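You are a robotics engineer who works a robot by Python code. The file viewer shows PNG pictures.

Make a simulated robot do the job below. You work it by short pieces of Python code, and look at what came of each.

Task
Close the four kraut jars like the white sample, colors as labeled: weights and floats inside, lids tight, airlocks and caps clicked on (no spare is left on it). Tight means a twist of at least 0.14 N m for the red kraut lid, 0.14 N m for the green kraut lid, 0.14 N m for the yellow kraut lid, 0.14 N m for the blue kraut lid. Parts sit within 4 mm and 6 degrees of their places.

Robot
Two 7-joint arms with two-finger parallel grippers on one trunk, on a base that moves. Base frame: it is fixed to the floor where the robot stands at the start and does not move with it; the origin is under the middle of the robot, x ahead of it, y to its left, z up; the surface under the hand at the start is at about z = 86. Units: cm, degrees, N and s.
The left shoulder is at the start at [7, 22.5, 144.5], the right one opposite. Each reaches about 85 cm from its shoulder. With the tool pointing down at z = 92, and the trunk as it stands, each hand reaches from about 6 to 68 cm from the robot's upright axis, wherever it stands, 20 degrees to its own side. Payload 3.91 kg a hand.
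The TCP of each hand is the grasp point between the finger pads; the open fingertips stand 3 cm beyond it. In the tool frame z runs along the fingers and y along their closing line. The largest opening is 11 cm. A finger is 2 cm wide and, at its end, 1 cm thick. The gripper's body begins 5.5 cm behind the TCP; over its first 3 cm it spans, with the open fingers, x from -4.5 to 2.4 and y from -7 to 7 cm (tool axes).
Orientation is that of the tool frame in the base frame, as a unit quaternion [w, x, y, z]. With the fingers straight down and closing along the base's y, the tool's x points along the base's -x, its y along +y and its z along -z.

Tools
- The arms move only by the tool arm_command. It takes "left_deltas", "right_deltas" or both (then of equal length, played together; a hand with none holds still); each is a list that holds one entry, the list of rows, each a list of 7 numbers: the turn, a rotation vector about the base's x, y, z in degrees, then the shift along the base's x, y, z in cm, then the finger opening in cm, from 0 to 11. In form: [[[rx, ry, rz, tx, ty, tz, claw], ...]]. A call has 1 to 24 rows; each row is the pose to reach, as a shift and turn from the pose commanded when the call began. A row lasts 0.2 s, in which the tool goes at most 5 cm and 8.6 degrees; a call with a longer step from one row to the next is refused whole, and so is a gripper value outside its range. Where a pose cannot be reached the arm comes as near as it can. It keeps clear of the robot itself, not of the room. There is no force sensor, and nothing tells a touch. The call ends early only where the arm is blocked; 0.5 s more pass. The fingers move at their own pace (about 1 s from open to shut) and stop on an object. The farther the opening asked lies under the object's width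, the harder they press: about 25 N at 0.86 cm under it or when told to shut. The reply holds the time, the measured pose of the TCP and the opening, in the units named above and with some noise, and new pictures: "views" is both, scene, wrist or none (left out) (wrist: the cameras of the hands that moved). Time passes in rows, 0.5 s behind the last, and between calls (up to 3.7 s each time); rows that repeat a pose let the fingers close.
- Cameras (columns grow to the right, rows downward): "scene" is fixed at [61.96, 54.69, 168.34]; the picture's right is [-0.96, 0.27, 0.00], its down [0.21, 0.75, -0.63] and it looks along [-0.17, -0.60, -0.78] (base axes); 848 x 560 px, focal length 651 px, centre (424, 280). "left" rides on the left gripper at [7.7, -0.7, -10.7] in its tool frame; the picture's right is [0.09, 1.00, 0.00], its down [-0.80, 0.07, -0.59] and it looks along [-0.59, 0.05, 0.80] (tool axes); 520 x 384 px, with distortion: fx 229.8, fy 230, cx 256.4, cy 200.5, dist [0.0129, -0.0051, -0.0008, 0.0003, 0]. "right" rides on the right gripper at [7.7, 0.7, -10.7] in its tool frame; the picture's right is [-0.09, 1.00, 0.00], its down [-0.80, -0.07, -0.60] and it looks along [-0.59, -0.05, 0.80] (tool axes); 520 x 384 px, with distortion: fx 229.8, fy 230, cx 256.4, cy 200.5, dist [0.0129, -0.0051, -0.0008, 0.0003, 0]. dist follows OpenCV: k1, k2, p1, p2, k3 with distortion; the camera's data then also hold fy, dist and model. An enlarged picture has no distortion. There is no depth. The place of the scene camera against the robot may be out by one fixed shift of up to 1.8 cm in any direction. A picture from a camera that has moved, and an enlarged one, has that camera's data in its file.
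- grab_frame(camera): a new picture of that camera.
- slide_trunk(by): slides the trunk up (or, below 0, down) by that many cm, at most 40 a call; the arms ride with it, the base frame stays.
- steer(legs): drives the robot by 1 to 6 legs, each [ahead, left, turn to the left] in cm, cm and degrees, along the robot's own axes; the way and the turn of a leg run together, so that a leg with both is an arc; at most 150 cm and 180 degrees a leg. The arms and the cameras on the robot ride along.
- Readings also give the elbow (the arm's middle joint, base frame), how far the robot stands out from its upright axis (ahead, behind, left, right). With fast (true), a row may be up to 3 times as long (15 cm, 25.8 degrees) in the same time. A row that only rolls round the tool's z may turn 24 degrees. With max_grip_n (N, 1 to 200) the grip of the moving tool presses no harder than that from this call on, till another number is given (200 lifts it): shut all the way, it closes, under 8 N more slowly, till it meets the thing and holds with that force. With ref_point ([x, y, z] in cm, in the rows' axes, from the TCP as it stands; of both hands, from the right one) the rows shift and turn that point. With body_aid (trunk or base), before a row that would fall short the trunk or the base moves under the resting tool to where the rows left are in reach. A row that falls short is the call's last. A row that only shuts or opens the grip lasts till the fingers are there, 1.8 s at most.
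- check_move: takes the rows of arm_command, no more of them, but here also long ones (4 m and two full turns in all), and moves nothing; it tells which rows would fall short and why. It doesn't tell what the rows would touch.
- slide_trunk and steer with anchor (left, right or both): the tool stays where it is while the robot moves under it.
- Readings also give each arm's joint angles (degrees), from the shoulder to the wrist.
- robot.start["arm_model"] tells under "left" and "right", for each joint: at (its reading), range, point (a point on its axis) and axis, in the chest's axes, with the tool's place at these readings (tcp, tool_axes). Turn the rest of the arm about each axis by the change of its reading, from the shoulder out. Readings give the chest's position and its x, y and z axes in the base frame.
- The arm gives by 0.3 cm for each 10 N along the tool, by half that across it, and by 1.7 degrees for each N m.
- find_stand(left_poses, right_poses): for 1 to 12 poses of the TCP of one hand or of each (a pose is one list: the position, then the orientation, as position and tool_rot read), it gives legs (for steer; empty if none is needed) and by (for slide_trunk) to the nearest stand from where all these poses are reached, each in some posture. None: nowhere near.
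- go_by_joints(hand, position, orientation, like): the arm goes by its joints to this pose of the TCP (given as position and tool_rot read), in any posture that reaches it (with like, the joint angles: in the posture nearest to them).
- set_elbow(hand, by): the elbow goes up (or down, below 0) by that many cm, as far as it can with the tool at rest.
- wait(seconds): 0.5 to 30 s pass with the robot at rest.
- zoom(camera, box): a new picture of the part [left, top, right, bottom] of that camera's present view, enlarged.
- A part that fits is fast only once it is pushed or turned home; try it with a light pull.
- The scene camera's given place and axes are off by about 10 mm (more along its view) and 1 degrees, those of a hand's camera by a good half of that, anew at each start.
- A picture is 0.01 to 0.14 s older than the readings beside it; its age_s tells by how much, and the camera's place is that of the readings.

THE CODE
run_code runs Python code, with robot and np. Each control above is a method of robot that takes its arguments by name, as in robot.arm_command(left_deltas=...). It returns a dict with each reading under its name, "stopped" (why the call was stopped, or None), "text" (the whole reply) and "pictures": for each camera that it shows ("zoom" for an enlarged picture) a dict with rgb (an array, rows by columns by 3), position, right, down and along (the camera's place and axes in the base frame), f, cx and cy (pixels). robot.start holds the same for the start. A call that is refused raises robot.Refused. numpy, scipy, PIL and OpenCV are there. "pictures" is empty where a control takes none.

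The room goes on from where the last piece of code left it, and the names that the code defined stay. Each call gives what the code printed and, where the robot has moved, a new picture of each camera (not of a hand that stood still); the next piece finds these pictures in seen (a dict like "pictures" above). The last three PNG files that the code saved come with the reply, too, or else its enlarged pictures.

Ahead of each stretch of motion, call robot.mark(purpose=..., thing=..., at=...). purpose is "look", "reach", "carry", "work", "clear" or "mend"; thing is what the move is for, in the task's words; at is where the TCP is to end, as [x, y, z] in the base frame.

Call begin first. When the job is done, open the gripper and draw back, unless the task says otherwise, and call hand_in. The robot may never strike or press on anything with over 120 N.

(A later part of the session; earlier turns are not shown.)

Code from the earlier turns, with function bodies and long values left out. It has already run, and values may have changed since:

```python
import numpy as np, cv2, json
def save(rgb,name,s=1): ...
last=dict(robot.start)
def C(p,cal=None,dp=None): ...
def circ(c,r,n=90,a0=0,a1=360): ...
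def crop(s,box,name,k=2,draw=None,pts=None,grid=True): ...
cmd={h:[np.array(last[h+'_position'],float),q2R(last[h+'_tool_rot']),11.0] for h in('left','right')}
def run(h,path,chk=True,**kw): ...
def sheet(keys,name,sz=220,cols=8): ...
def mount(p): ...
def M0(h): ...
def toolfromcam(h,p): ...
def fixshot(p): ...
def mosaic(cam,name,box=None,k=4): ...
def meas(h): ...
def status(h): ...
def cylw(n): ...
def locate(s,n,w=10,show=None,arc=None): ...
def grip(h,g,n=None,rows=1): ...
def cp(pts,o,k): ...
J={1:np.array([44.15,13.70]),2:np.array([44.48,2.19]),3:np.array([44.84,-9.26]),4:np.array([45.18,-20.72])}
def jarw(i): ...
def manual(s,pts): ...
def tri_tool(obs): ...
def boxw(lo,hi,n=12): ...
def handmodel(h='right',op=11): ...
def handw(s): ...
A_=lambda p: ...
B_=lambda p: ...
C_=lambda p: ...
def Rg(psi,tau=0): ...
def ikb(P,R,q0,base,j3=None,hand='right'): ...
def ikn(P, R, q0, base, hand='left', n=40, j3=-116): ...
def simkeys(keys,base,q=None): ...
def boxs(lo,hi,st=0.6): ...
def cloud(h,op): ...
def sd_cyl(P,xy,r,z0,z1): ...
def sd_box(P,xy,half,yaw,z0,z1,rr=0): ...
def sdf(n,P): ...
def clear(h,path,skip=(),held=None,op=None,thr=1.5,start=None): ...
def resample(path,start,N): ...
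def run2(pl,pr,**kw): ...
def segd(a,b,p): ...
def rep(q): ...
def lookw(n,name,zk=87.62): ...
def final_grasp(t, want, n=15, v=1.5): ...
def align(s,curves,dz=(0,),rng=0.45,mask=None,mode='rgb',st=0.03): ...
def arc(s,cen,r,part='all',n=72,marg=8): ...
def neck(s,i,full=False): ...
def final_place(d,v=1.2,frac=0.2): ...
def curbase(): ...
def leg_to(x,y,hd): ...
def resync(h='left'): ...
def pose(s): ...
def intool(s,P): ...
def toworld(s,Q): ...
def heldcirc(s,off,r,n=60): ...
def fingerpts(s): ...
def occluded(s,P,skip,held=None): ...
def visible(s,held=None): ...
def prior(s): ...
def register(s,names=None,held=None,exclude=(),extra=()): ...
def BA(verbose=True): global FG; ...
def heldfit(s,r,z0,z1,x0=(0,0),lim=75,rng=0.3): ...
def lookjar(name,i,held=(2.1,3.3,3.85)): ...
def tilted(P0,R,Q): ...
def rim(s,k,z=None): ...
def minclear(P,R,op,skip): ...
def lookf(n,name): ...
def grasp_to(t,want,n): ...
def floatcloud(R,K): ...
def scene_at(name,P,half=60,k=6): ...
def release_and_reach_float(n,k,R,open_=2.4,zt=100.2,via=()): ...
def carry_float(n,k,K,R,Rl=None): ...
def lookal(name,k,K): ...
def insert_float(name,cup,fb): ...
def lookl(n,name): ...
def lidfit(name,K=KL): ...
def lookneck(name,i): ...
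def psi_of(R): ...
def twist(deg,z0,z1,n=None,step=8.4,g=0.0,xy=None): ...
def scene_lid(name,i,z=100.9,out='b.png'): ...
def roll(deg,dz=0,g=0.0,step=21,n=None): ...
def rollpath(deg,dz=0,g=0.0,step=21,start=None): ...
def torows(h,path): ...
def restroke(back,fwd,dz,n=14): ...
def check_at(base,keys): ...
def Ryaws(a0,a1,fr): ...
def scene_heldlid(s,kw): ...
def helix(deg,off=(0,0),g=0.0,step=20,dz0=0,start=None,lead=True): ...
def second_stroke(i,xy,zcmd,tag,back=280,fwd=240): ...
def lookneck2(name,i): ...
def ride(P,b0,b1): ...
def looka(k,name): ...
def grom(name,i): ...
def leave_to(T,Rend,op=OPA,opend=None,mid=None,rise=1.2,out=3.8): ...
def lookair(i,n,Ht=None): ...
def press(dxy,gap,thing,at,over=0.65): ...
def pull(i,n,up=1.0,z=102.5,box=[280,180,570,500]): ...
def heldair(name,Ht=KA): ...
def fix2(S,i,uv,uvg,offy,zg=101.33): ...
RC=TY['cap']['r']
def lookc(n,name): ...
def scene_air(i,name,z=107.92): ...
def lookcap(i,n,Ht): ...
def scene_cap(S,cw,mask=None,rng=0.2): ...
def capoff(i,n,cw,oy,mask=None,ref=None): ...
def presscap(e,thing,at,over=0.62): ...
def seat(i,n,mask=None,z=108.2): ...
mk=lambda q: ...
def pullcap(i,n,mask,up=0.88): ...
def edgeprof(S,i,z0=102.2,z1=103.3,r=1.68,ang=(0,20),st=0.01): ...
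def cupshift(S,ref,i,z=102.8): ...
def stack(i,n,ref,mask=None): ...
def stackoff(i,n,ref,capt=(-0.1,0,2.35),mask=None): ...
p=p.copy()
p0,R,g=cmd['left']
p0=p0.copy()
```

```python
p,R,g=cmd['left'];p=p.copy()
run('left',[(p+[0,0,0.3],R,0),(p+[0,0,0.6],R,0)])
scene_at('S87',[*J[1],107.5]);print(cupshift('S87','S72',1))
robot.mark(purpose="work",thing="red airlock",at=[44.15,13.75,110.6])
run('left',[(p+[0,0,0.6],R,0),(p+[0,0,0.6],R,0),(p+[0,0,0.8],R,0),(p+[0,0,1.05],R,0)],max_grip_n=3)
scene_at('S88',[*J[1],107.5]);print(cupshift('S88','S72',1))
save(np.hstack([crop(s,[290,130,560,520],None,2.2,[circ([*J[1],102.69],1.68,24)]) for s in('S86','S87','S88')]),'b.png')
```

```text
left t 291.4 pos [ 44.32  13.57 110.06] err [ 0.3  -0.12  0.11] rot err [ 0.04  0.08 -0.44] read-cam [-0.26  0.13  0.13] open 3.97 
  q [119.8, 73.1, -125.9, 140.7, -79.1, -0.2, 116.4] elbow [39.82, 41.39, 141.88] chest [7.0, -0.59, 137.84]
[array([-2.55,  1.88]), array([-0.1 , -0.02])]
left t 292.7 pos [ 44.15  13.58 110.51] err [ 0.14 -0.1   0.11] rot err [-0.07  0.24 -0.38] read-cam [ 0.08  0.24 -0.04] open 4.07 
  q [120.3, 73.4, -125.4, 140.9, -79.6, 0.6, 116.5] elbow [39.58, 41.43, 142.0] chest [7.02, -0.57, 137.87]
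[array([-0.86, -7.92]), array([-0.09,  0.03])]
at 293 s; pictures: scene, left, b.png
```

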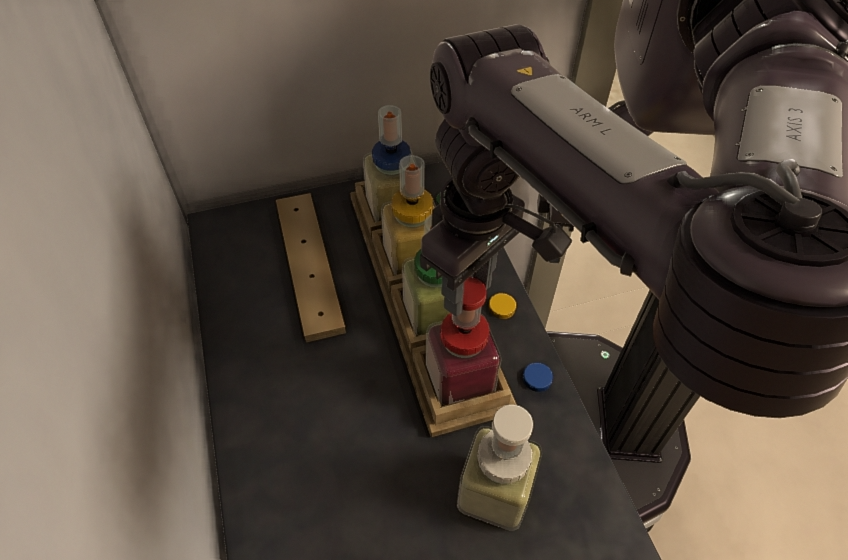

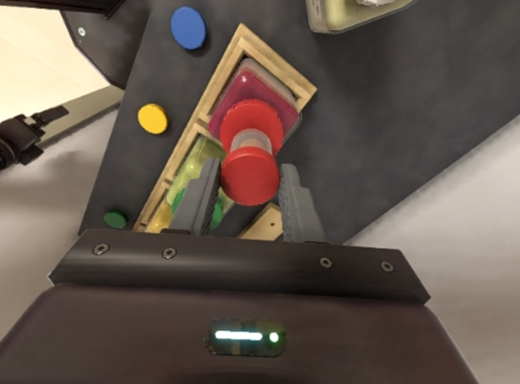

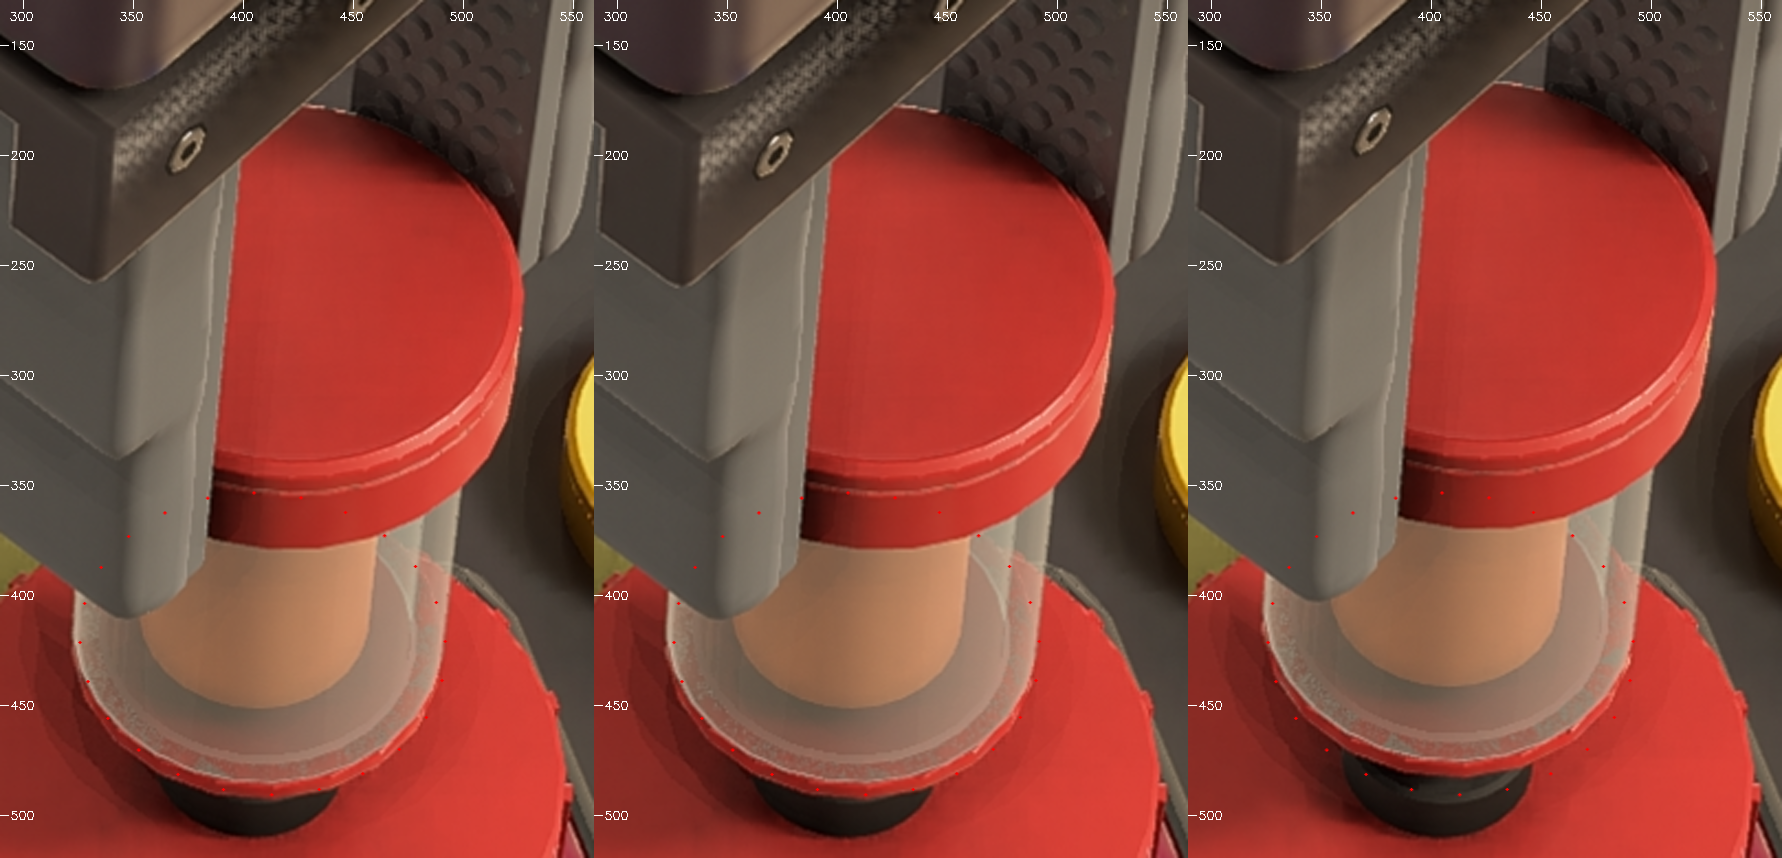

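```python
p,R,g=cmd['left'];p=p.copy()
robot.mark(purpose="mend",thing="red airlock",at=[44.15,13.75,110.5])
run('left',[(p+[-0.04,0.0,z],R,0) for z in(0.6,1.7,2.8,3.2,2.9,2.0,1.3,0.9)])
e=stackoff(1,89,'S72',capt=(-0.1,0,2.15),mask=mk)
```

```text
left t 294.9 pos [ 44.27  13.74 111.43] err [0.29 0.06 0.13] rot err [-0.08  0.16 -0.38] read-cam [-0.14 -0.05 -0.05] open 4.07 
  q [122.4, 73.5, -125.7, 141.5, -80.4, 2.1, 117.0] elbow [39.63, 41.45, 142.17] chest [7.0, -0.69, 138.27]
register L89 dp [-0.04 -0.01 -0.15 -0.12  0.07  0.04] prior [-0.01 -0.05 -0.02 -0.07 -0.03 -0.02] tcp [ 44.15  13.81 111.46] {'bc': 0.6, 'yc': 0.9, 'gc': 0.3}
hand cam: cup foot - lid [-0.    0.03] tool y 0.013 z 1.17
held part - seat [0.   0.02 1.19] q0 [408.95 421.29]
px [  3.62 -33.02] cupshift [array([2.99, 7.54]), array([-0.03,  0.05])]
cap top [ 44.21  13.74 109.37]
at 295 s; pictures: scene, left, b.png
```

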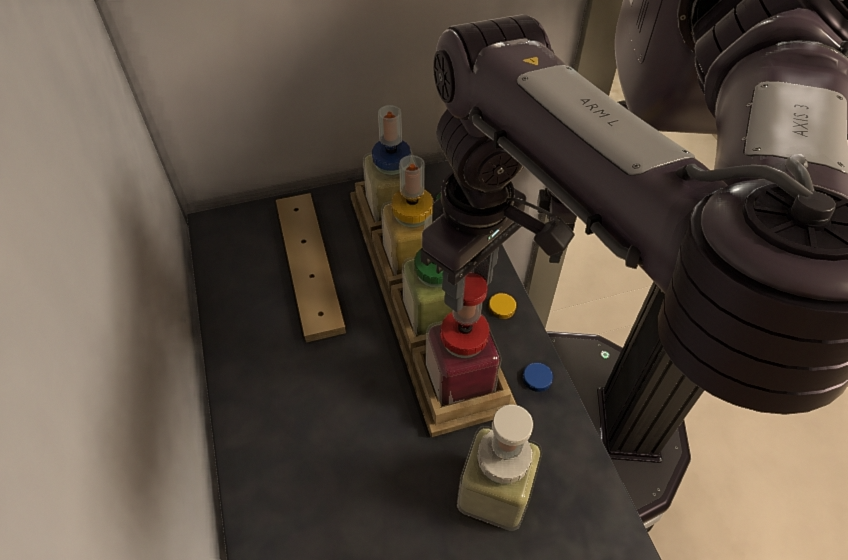

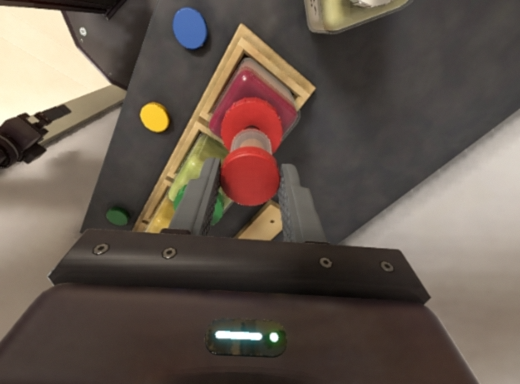

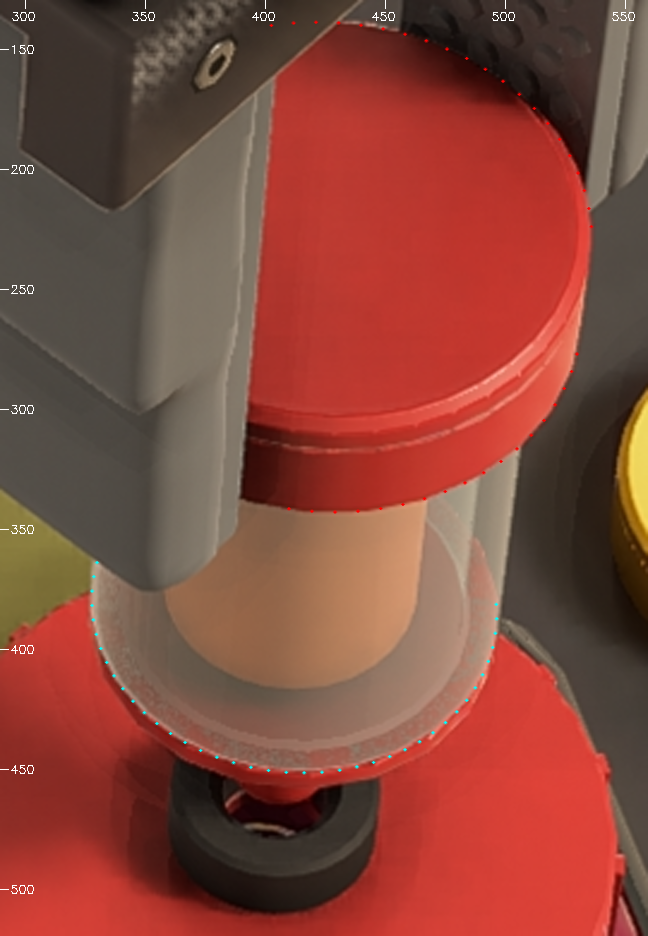

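```python
p,R,g=cmd['left'];p=p.copy()
run('left',[(p+[-0.02,-0.02,-0.3],R,0),(p+[-0.02,-0.02,-0.7],R,0),(p+[-0.02,-0.02,-0.9],R,0),(p+[-0.02,-0.02,-0.9],R,5.6)])
im=seat(1,90,mk);print(cupshift('S90','S72',1),edgeprof('S90',1,ang=(0,12)));save(im,'b.png')
```

```text
left t 296.2 pos [ 44.12  13.62 110.51] err [ 0.16 -0.05  0.11] rot err [-0.03  0.19 -0.42] read-cam [ 0.01 -0.04  0.1 ] open 5.66 
  q [120.7, 72.9, -126.3, 140.9, -79.1, 0.4, 116.7] elbow [39.92, 41.42, 142.06] chest [7.01, -0.7, 138.27]
cap top [ 44.19  13.74 108.36] 5.63
[array([-0.03, -3.98]), array([-0.07,  0.  ])] [(102.546, 2.5), (102.837, 9.3), (103.078, 9.9)]
at 296 s; pictures: scene, left, b.png
```

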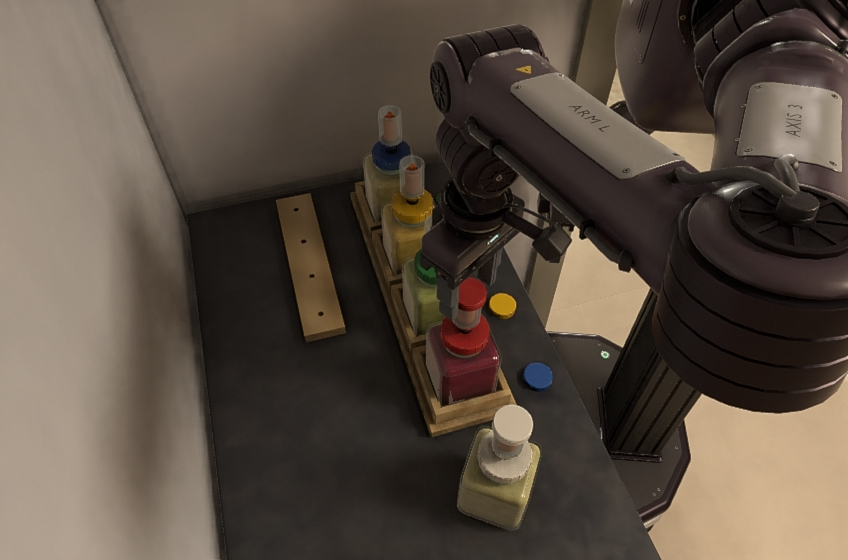

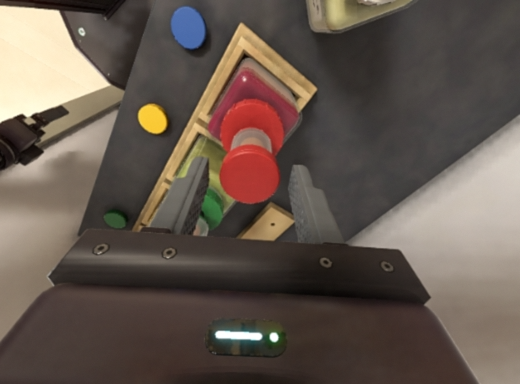

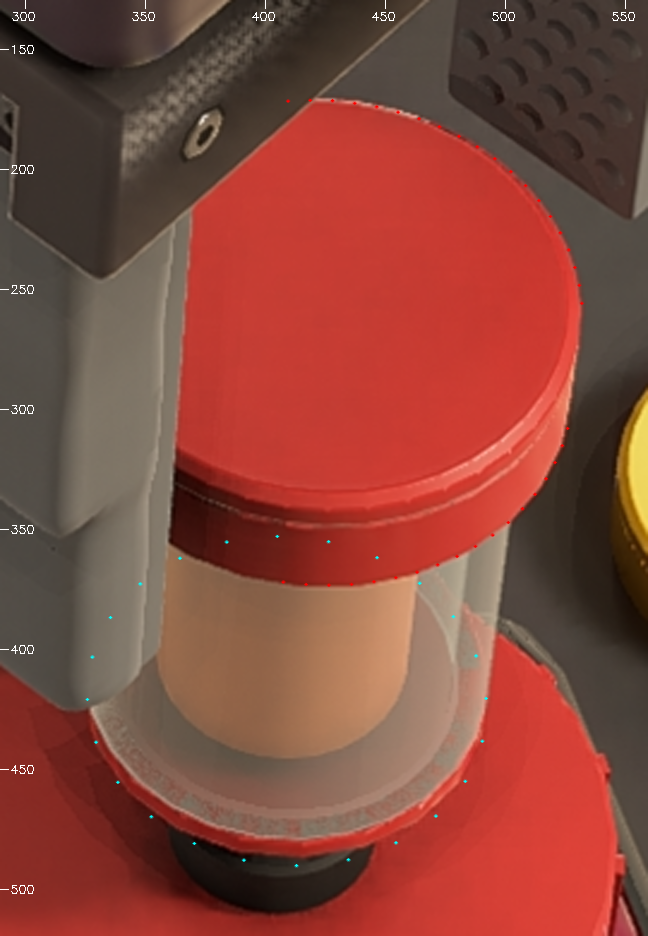

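```python
p,R,g=cmd['left'];p=p.copy()
robot.mark(purpose="mend",thing="red airlock",at=[44.17,13.74,111.1])
top=p+[0.03,0.09,1.5]
run('left',[(p+[0.01,0.03,0.6],R,5.6),(p+[0.02,0.07,1.3],R,5.6),(top,R,5.6),(top,R,0.0)],max_grip_n=24)
im=seat(1,91,mk);print(cupshift('S91','S72',1),edgeprof('S91',1,ang=(0,12)));save(im,'b.png');print(cmd['left'][0])
mosaic('left','L91');register('L91');print(intool('L91',[44.16,13.74,108.36]));crop('L91',[800,380,1200,850],'a.png',1.6,fingerpts('L91'))
```

```text
left t 298.2 pos [ 44.14  13.75 111.84] err [ 0.15 -0.01 -0.06] rot err [-0.1   0.2  -0.46] read-cam [0.01 0.03 0.22] open 0.0 
  q [122.7, 74.0, -124.3, 141.9, -81.5, 3.4, 117.1] elbow [39.08, 41.84, 142.59] chest [7.01, -0.7, 138.27]
cap top [ 44.19  13.74 108.36] 4.6
[array([-0.08, -4.04]), array([-0.  ,  0.05])] [(102.546, 2.6), (102.837, 9.2), (103.074, 9.1)]
[ 43.99  13.76 111.9 ]
register L91 dp [-0.12  0.01 -0.08 -0.04  0.07  0.22] prior [-0.05 -0.04  0.03  0.    0.02  0.11] tcp [ 44.1   13.82 112.06] {'bc': 0.5, 'yc': 1.0, 'gc': 0.4}
[-0.1   0.03  3.7 ]
at 298 s; pictures: scene, left, b.png, a.png
```

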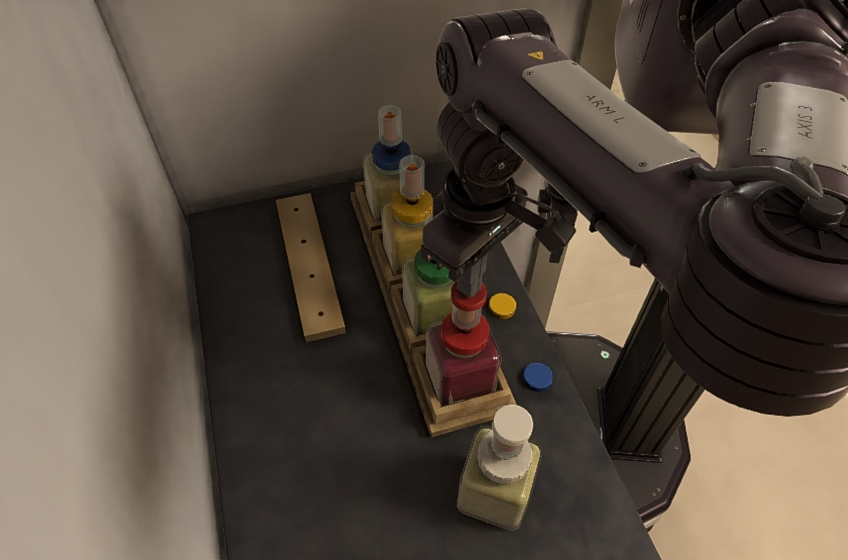

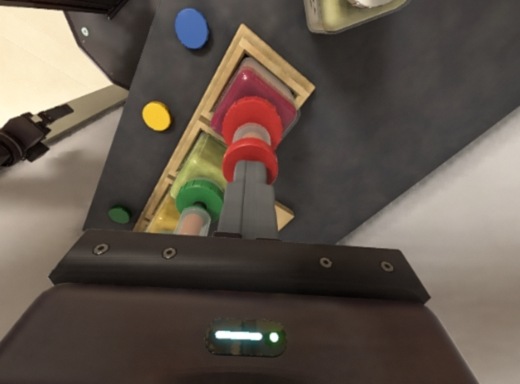

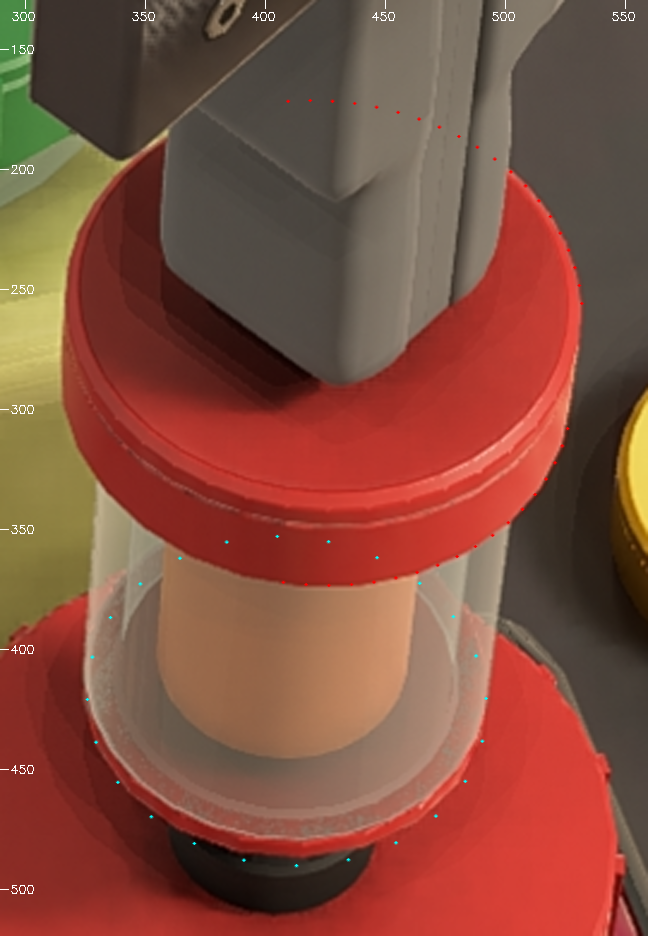

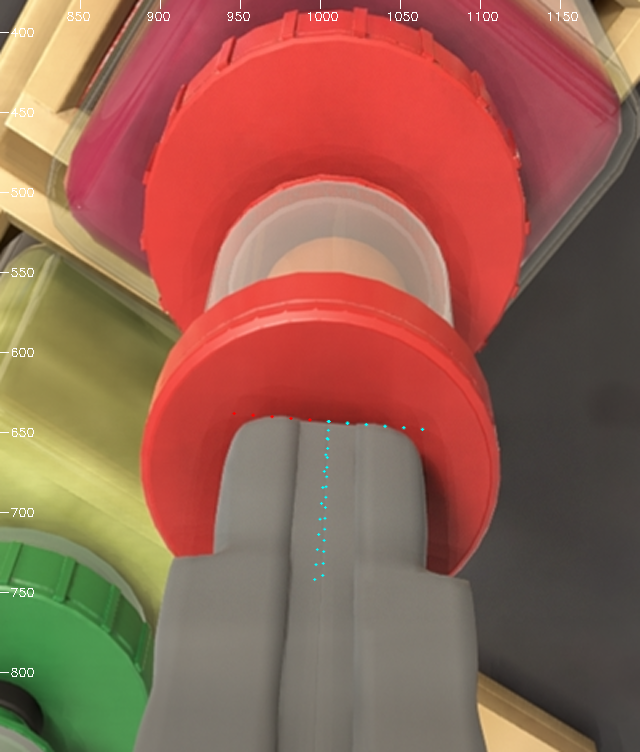

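```python
p,R,g=cmd['left'];p=p.copy()
run('left',[(p+[0.02,-0.03,-0.35],R,0),(p+[0.02,-0.03,-0.65],R,0),(p+[0.02,-0.03,-0.8],R,0)])
z=0.8
for k in range(7):
    S='S92_%d'%k;scene_at(S,[*J[1],107.5]);cs=cupshift(S,'S72',1);c2,v,Pc=scene_cap(S,np.r_[J[1],108.28],lambda q:q[:,1]>240,rng=0.25);o=C(S)['position'];dr=c2-o
    print('--- down',round(z,2),cs,'cap',o+dr*(J[1][1]-o[1])/dr[1])
    if cs[0][1]>-1.0: break
    z+=0.12;run('left',[(p+[0.02,-0.03,-z],R,0)],chk=False)
crop(S,[290,130,560,520],'b.png',2.4,[Pc]);
```

```text
left t 299.0 pos [ 44.13  13.67 111.37] err [ 0.12 -0.05  0.27] rot err [ 0.03  0.15 -0.46] read-cam [-0.09  0.05  0.03] open 0.0 
  q [121.5, 73.5, -124.8, 141.4, -80.7, 2.2, 116.9] elbow [39.52, 41.35, 142.4] chest [6.95, -0.7, 138.28]
--- down 0.8 [array([-1. , -0.9]), array([-0.23, -0.16])] cap [ 44.23  13.74 108.28]
at 299 s; pictures: scene, left, b.png
```

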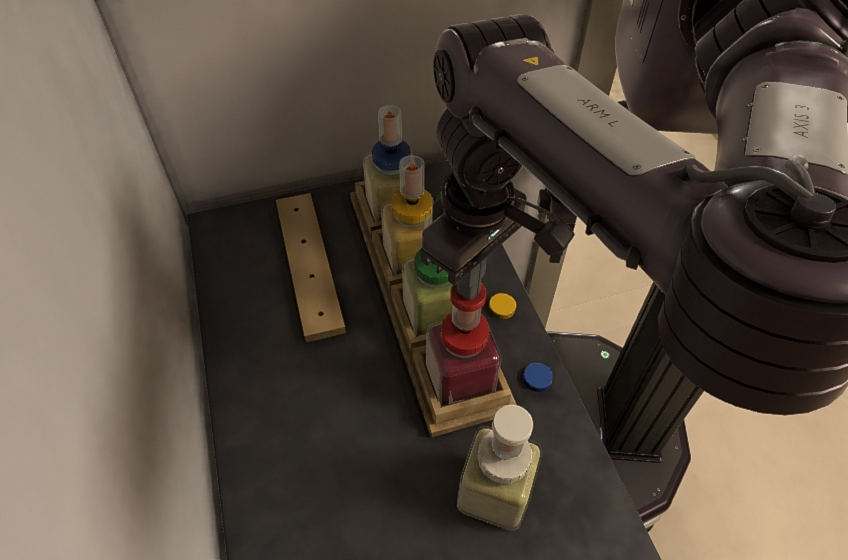

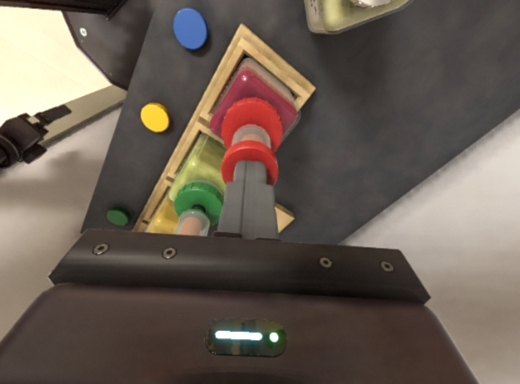

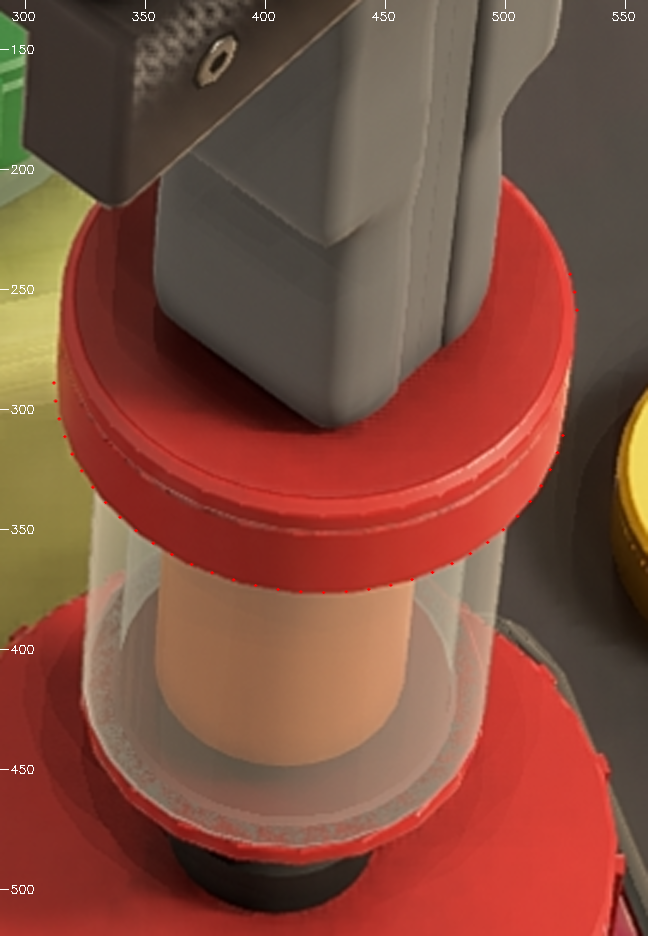

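```python
def capnow(i,S,ref):
    scene_at(S,[*J[i],107.5]);cs=cupshift(S,ref,i);c2,v,Pc=scene_cap(S,np.r_[J[i],108.28],lambda q:q[:,1]>240,rng=0.3);o=C(S)['position'];dr=c2-o
    print('--- ',S,cs,'cap',o+dr*(J[i][1]-o[1])/dr[1],'cmd',cmd['left'][0]);return cs
p,R,g=cmd['left'];p=p.copy()
run('left',[(p+[0,0,0.25],R,0),(p+[0,0,0.45],R,0)],chk=False)
capnow(1,'S93','S72');crop('S93',[290,130,560,520],'b.png',2.0);
```

```text
left t 299.7 pos [ 44.14  13.81 111.36] err [ 0.13  0.08 -0.19] rot err [-0.11  0.22 -0.44] read-cam [ 0.07 -0.17  0.34] open 0.0 
  q [121.8, 73.8, -124.4, 141.6, -81.0, 2.6, 116.9] elbow [39.45, 41.68, 141.98] chest [7.01, -0.7, 138.26]
---  S93 [array([-0.49, -0.6 ]), array([-0.06, -0.02])] cap [ 44.2   13.74 108.24] cmd [ 44.01  13.73 111.55]
at 300 s; pictures: scene, b.png
```

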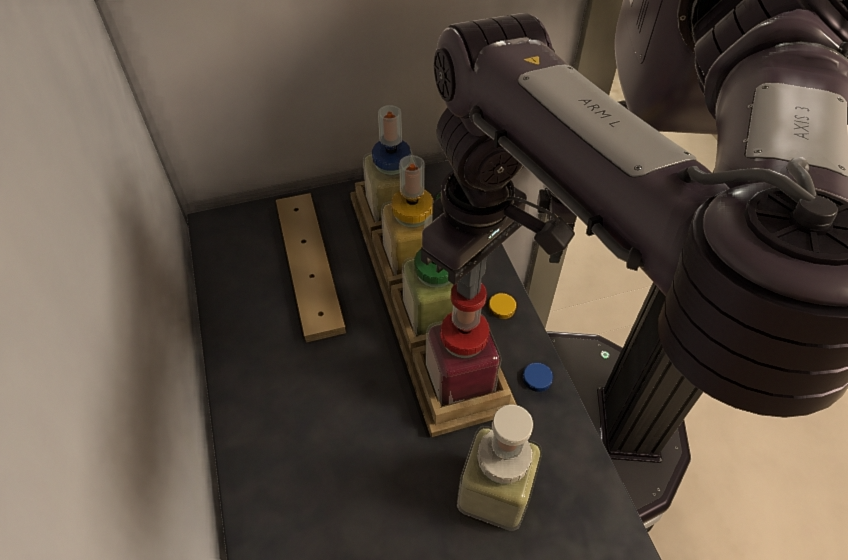

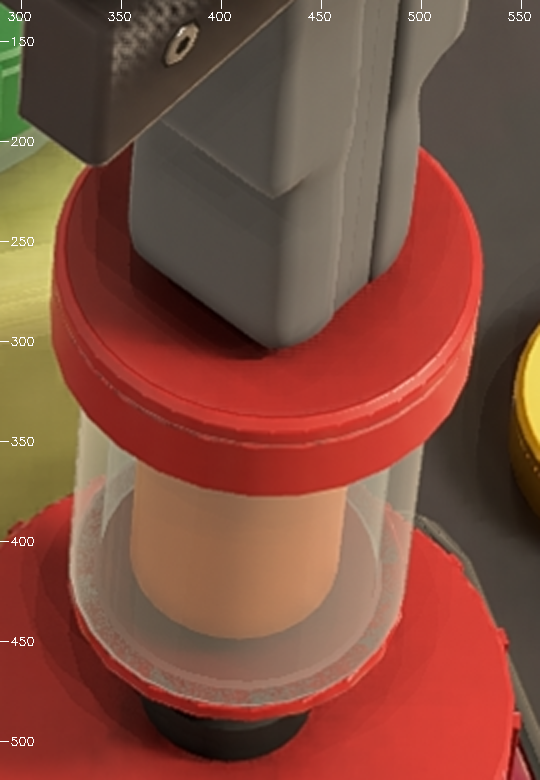

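```python
p,R,g=cmd['left'];p=p.copy()
robot.mark(purpose="work",thing="red airlock",at=[44.17,13.74,110.3])
run('left',[(p+[0,0,0.15],R,5.2),(p+[0,0,0.15],R,5.2),(p+[0,0,-0.5],R,5.2),(p+[0,0,-1.1],R,5.2),(p+[0,0,-1.4],R,5.2)])
capnow(1,'S94','S72')
def capintool(i,L,z=108.2):
    mosaic('left',L);register(L);w=np.r_[J[i],z]
    d,v,P=align(L,[arc(L,w-[0,0,0.1],RC,(100,180)),arc(L,w-[0,0,1.06],RC,(0,70))],rng=0.3)
    t=intool(L,w+d);print('cap top in tool',t,v);crop(L,[800,430,1200,880],'a.png',1.6,fingerpts(L)+[P]);return t
t=capintool(1,'L94')
```

```text
left t 301.1 pos [ 43.91  13.3  110.91] err [-0.1  -0.43  0.76] rot err [-0.6   1.34 -0.44] read-cam [ 0.11  0.12 -0.05] open 5.32 
  q [120.2, 73.4, -124.6, 140.5, -79.7, 2.3, 116.1] elbow [39.9, 41.77, 142.1] chest [6.76, -0.74, 138.1]
---  S94 [array([ 13.85, -17.3 ]), array([-0.41,  0.23])] cap [ 43.88  13.74 108.43] cmd [ 44.01  13.73 110.15]
register L94 dp [-0.05 -0.08 -0.05  0.07 -0.02  0.14] prior [ 0.16 -0.15 -0.01  0.13 -0.03 -0.02] tcp [ 43.83  13.45 111.05] {'bc': 0.5, 'yc': 1.0, 'gc': 0.4}
cap top in tool [-0.07  0.06  2.85] 1.42
at 302 s; pictures: scene, left, a.png
```

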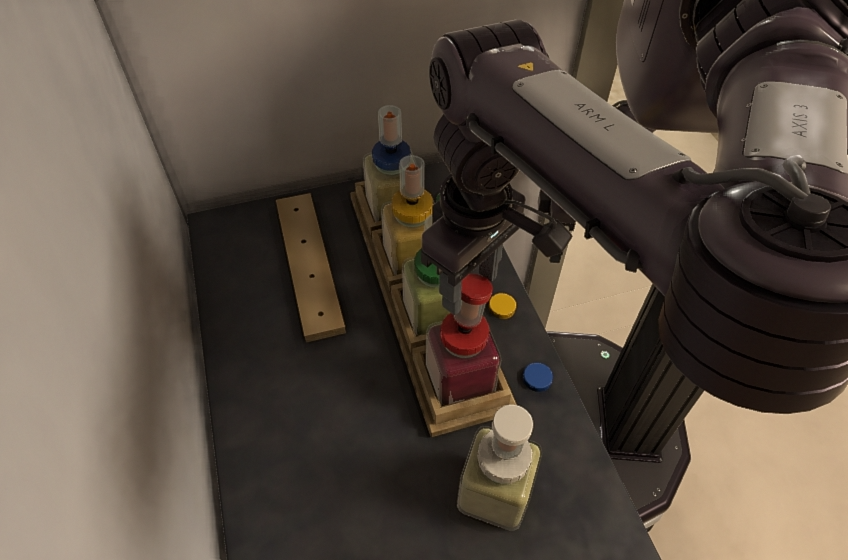

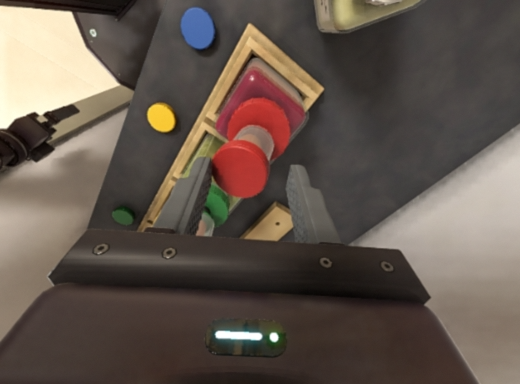

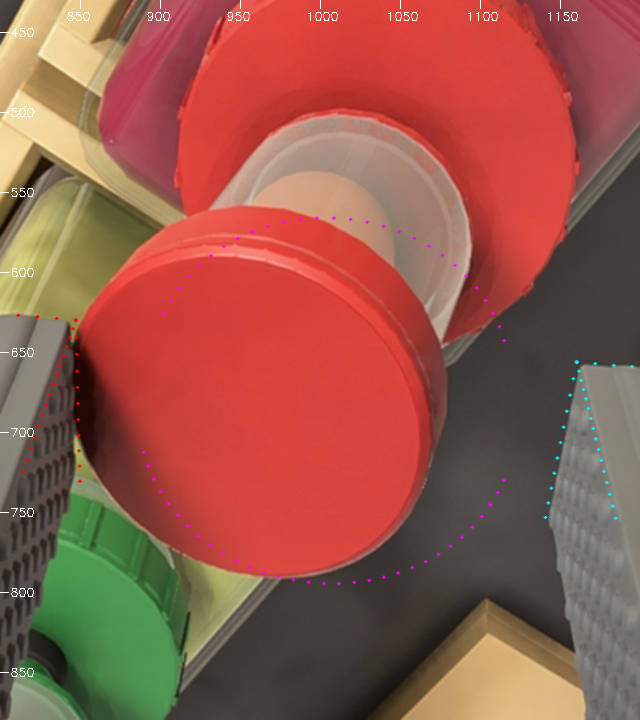

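```python
p,R,g=cmd['left'];p=p.copy()
robot.mark(purpose="mend",thing="red airlock",at=[44.17,13.74,112.1])
run('left',[(p+[0,0,0.5],R,5.3),(p+[0,0,1.2],R,5.3),(p+[0,0,1.9],R,5.3)])
capnow(1,'S95','S72');crop('S95',[250,60,620,540],'b.png',1.8);t=capintool(1,'L95')
```

```text
left t 303.1 pos [ 44.16  13.71 112.1 ] err [ 0.15 -0.02  0.05] rot err [ 0.02  0.4  -0.42] read-cam [-0.05  0.04  0.16] open 5.33 
  q [125.1, 73.5, -125.9, 142.0, -81.5, 4.7, 117.3] elbow [39.06, 41.71, 142.78] chest [7.07, -0.52, 138.01]
---  S95 [array([ 0.6 , -3.72]), array([-0.41,  0.2 ])] cap [ 44.19  13.74 108.34] cmd [ 44.01  13.73 112.05]
register L95 dp [-0.04  0.03 -0.06  0.01  0.17  0.12] prior [-0.    0.05  0.01 -0.02  0.03  0.08] tcp [ 44.17  13.86 112.22] {'bc': 0.5, 'yc': 1.0, 'gc': 0.3}
cap top in tool [-0.21 -0.09  4.02] 5.12
at 303 s; pictures: scene, left, b.png, a.png
```

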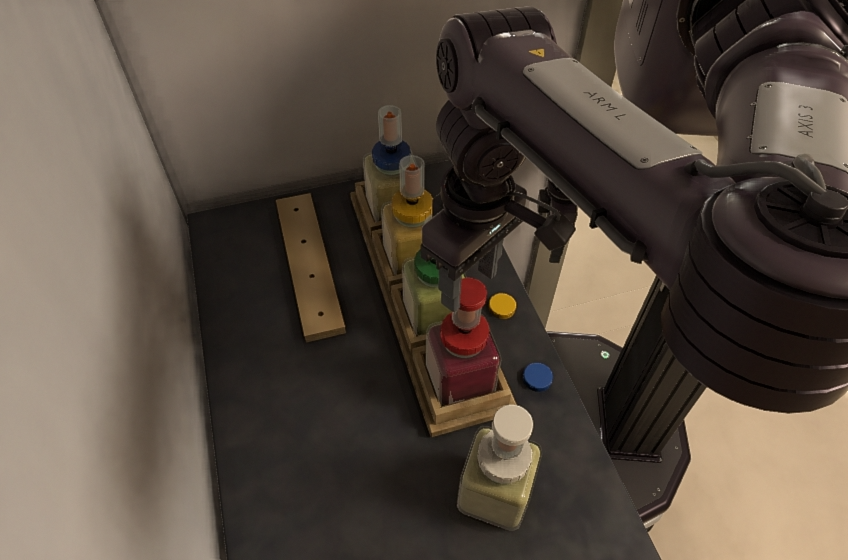

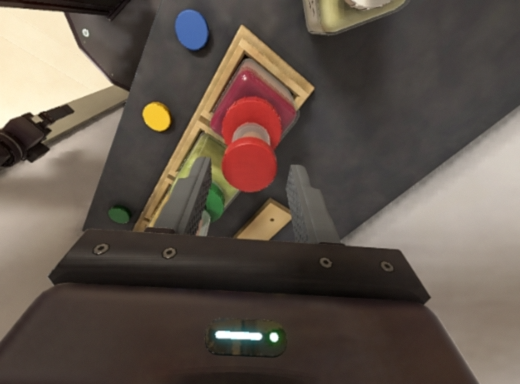

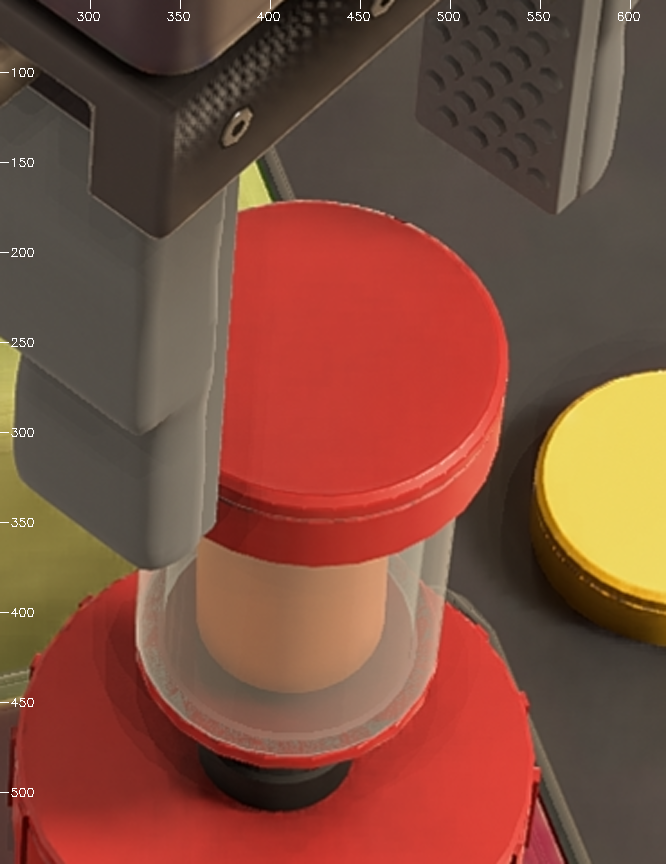

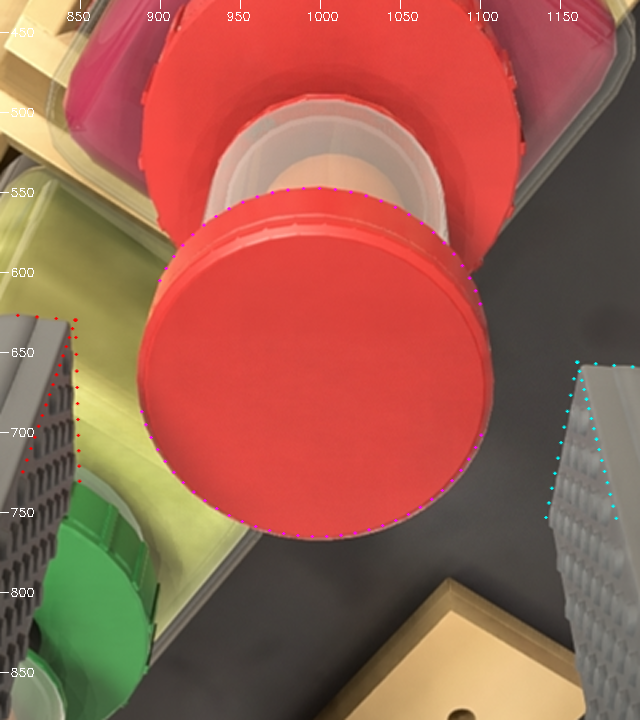

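```python
p,R,g=cmd['left'];p=p.copy()
robot.mark(purpose="mend",thing="red airlock",at=[44.17,13.74,111.3])
xy=np.array([44.01,13.69])
run('left',[(p,R,0.0)],max_grip_n=24)
run('left',[(np.r_[xy,z],R,0) for z in(111.8,111.5,111.25,111.1)])
capnow(1,'S96','S72')
run('left',[(np.r_[xy,z],R,0) for z in(111.4,111.9)])
capnow(1,'S97','S72')
save(np.hstack([crop(s,[290,130,560,520],None,2.2,[circ([*J[1],102.69],1.68,24)]) for s in('S95','S96','S97')]),'b.png')
```

```text
left t 304.6 pos [ 44.16  13.66 112.07] err [ 0.15 -0.06  0.02] rot err [-0.01  0.52 -0.41] read-cam [-0.04  0.06  0.16] open 0.02 
  q [125.0, 73.4, -125.8, 141.8, -81.4, 4.7, 117.3] elbow [39.32, 41.59, 142.72] chest [7.06, -0.51, 138.01]
left t 305.7 pos [ 44.29  13.66 111.31] err [ 0.28 -0.03  0.21] rot err [ 0.09  0.37 -0.43] read-cam [-0.05  0.06  0.08] open 0.02 
  q [123.6, 73.1, -126.4, 141.4, -80.4, 3.1, 117.0] elbow [39.37, 41.46, 142.61] chest [7.02, -0.53, 138.03]
---  S96 [array([-0.04, -0.31]), array([-0.3 ,  0.12])] cap [ 44.2   13.74 108.24] cmd [ 44.01  13.69 111.1 ]
left t 306.5 pos [ 44.14  13.78 111.94] err [0.13 0.09 0.04] rot err [ 0.06  0.5  -0.39] read-cam [-0.01  0.02  0.14] open 0.02 
  q [124.4, 73.4, -125.5, 141.8, -81.3, 4.4, 117.4] elbow [39.65, 41.56, 142.49] chest [7.04, -0.52, 138.01]
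---  S97 [array([ 0.25, -0.27]), array([-0.24,  0.09])] cap [ 44.18  13.74 108.23] cmd [ 44.01  13.69 111.9 ]
at 307 s; pictures: scene, left, b.png
```

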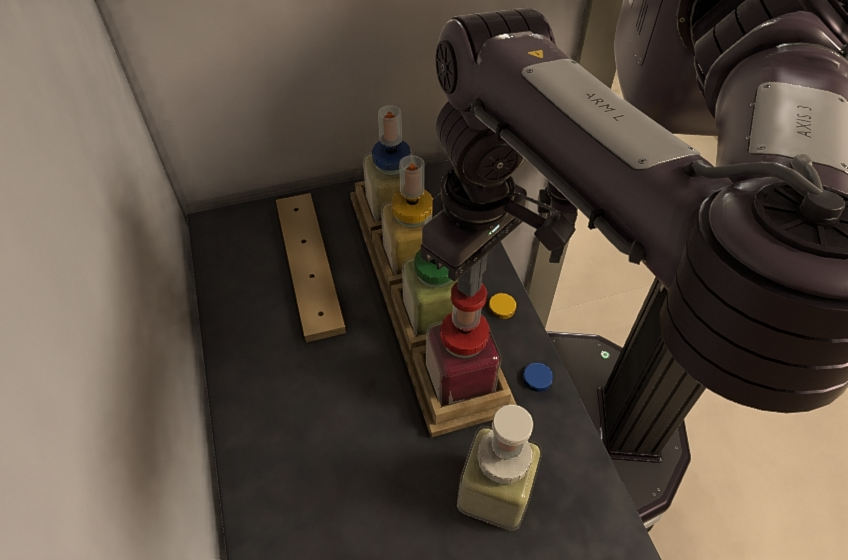

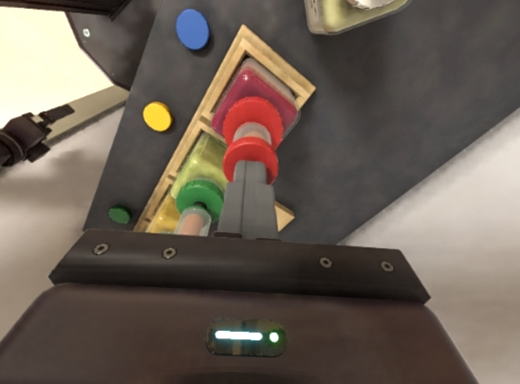

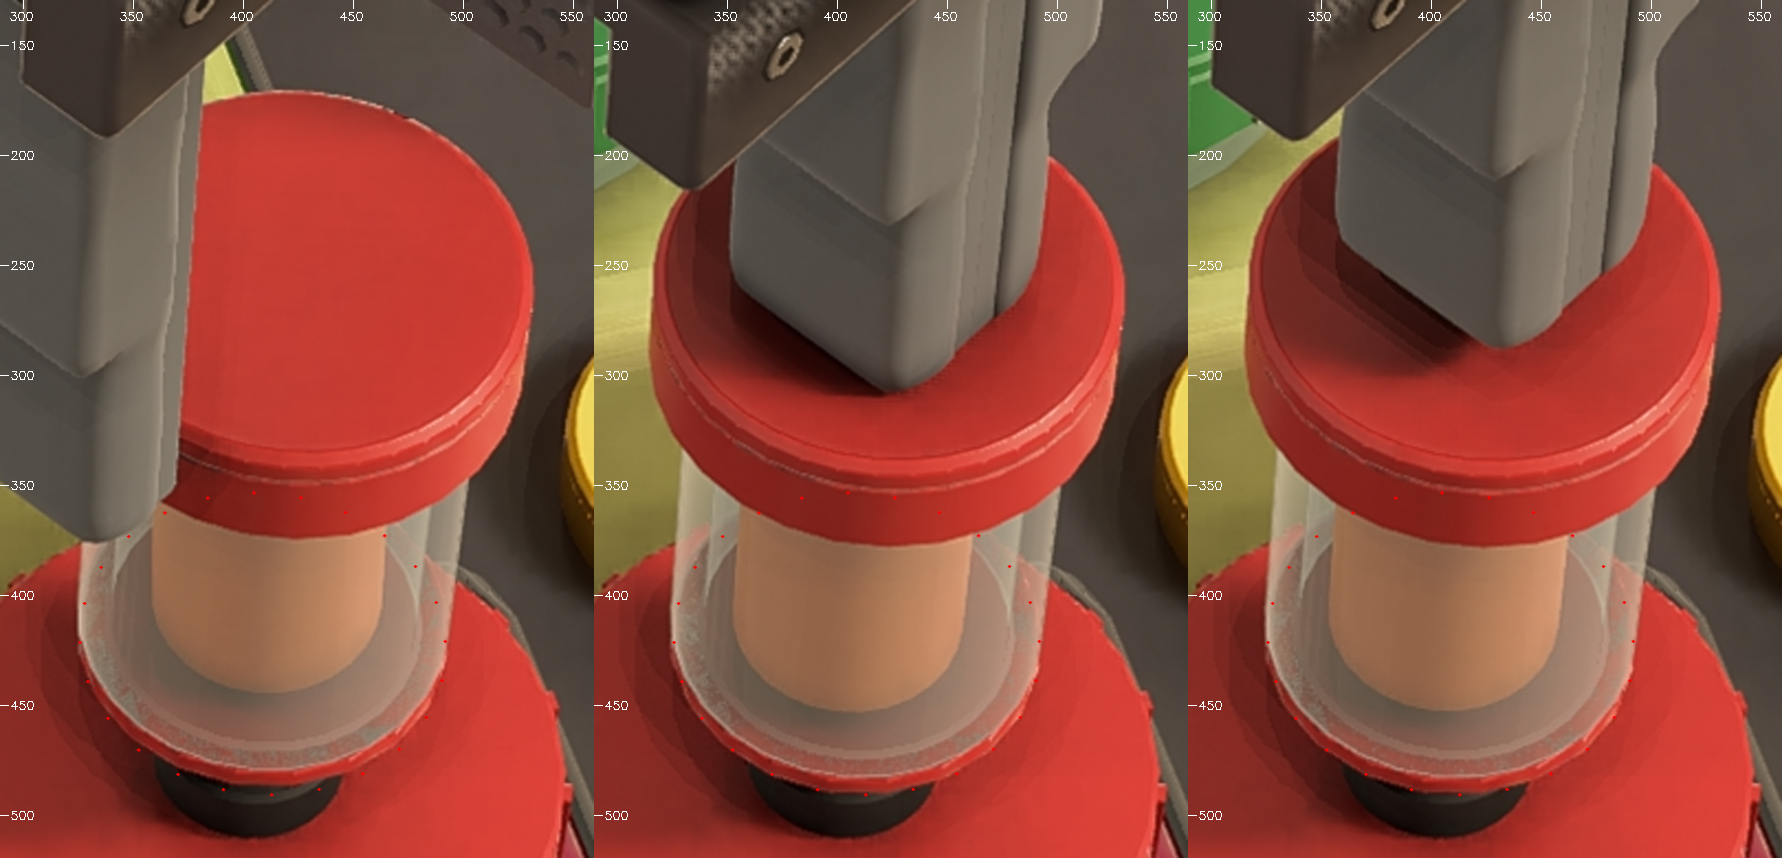

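```python
p,R,g=cmd['left'];p=p.copy()
robot.mark(purpose="work",thing="red airlock",at=[44.17,13.74,110.3])
run('left',[(p,R,5.2)]);assert last['left_opening']>5.0
run('left',[(p+[0,0,-0.5],R,5.2),(p+[0,0,-1.2],R,5.2),(p+[0,0,-1.7],R,5.2)])
capnow(1,'S98','S72');t=capintool(1,'L98')
```

```text
left t 307.6 pos [ 44.05  13.68 111.88] err [ 0.04 -0.01 -0.02] rot err [-0.17  0.19 -0.34] read-cam [0.1  0.2  0.11] open 5.18 
  q [124.4, 73.9, -125.4, 142.1, -81.4, 4.0, 117.3] elbow [39.24, 41.63, 142.5] chest [7.06, -0.51, 138.01]
left t 308.8 pos [ 44.29  13.78 110.25] err [0.28 0.09 0.05] rot err [-0.18  0.06 -0.47] read-cam [-0.13 -0.    0.06] open 5.18 
  q [121.3, 73.4, -126.9, 141.0, -79.1, 0.4, 116.4] elbow [39.3, 41.66, 142.12] chest [7.06, -0.5, 138.01]
---  S98 [array([ 0.24, -0.24]), array([-0.3 ,  0.15])] cap [ 44.19  13.74 108.22] cmd [ 44.01  13.69 110.2 ]
register L98 dp [ 0.05  0.12 -0.   -0.12  0.04  0.08] prior [ 0.02  0.07  0.03 -0.06 -0.    0.03] tcp [ 44.17  13.82 110.33] {'bc': 0.7, 'yc': 1.0}
cap top in tool [-0.12 -0.11  2.13] 5.57
at 309 s; pictures: scene, left, a.png
```

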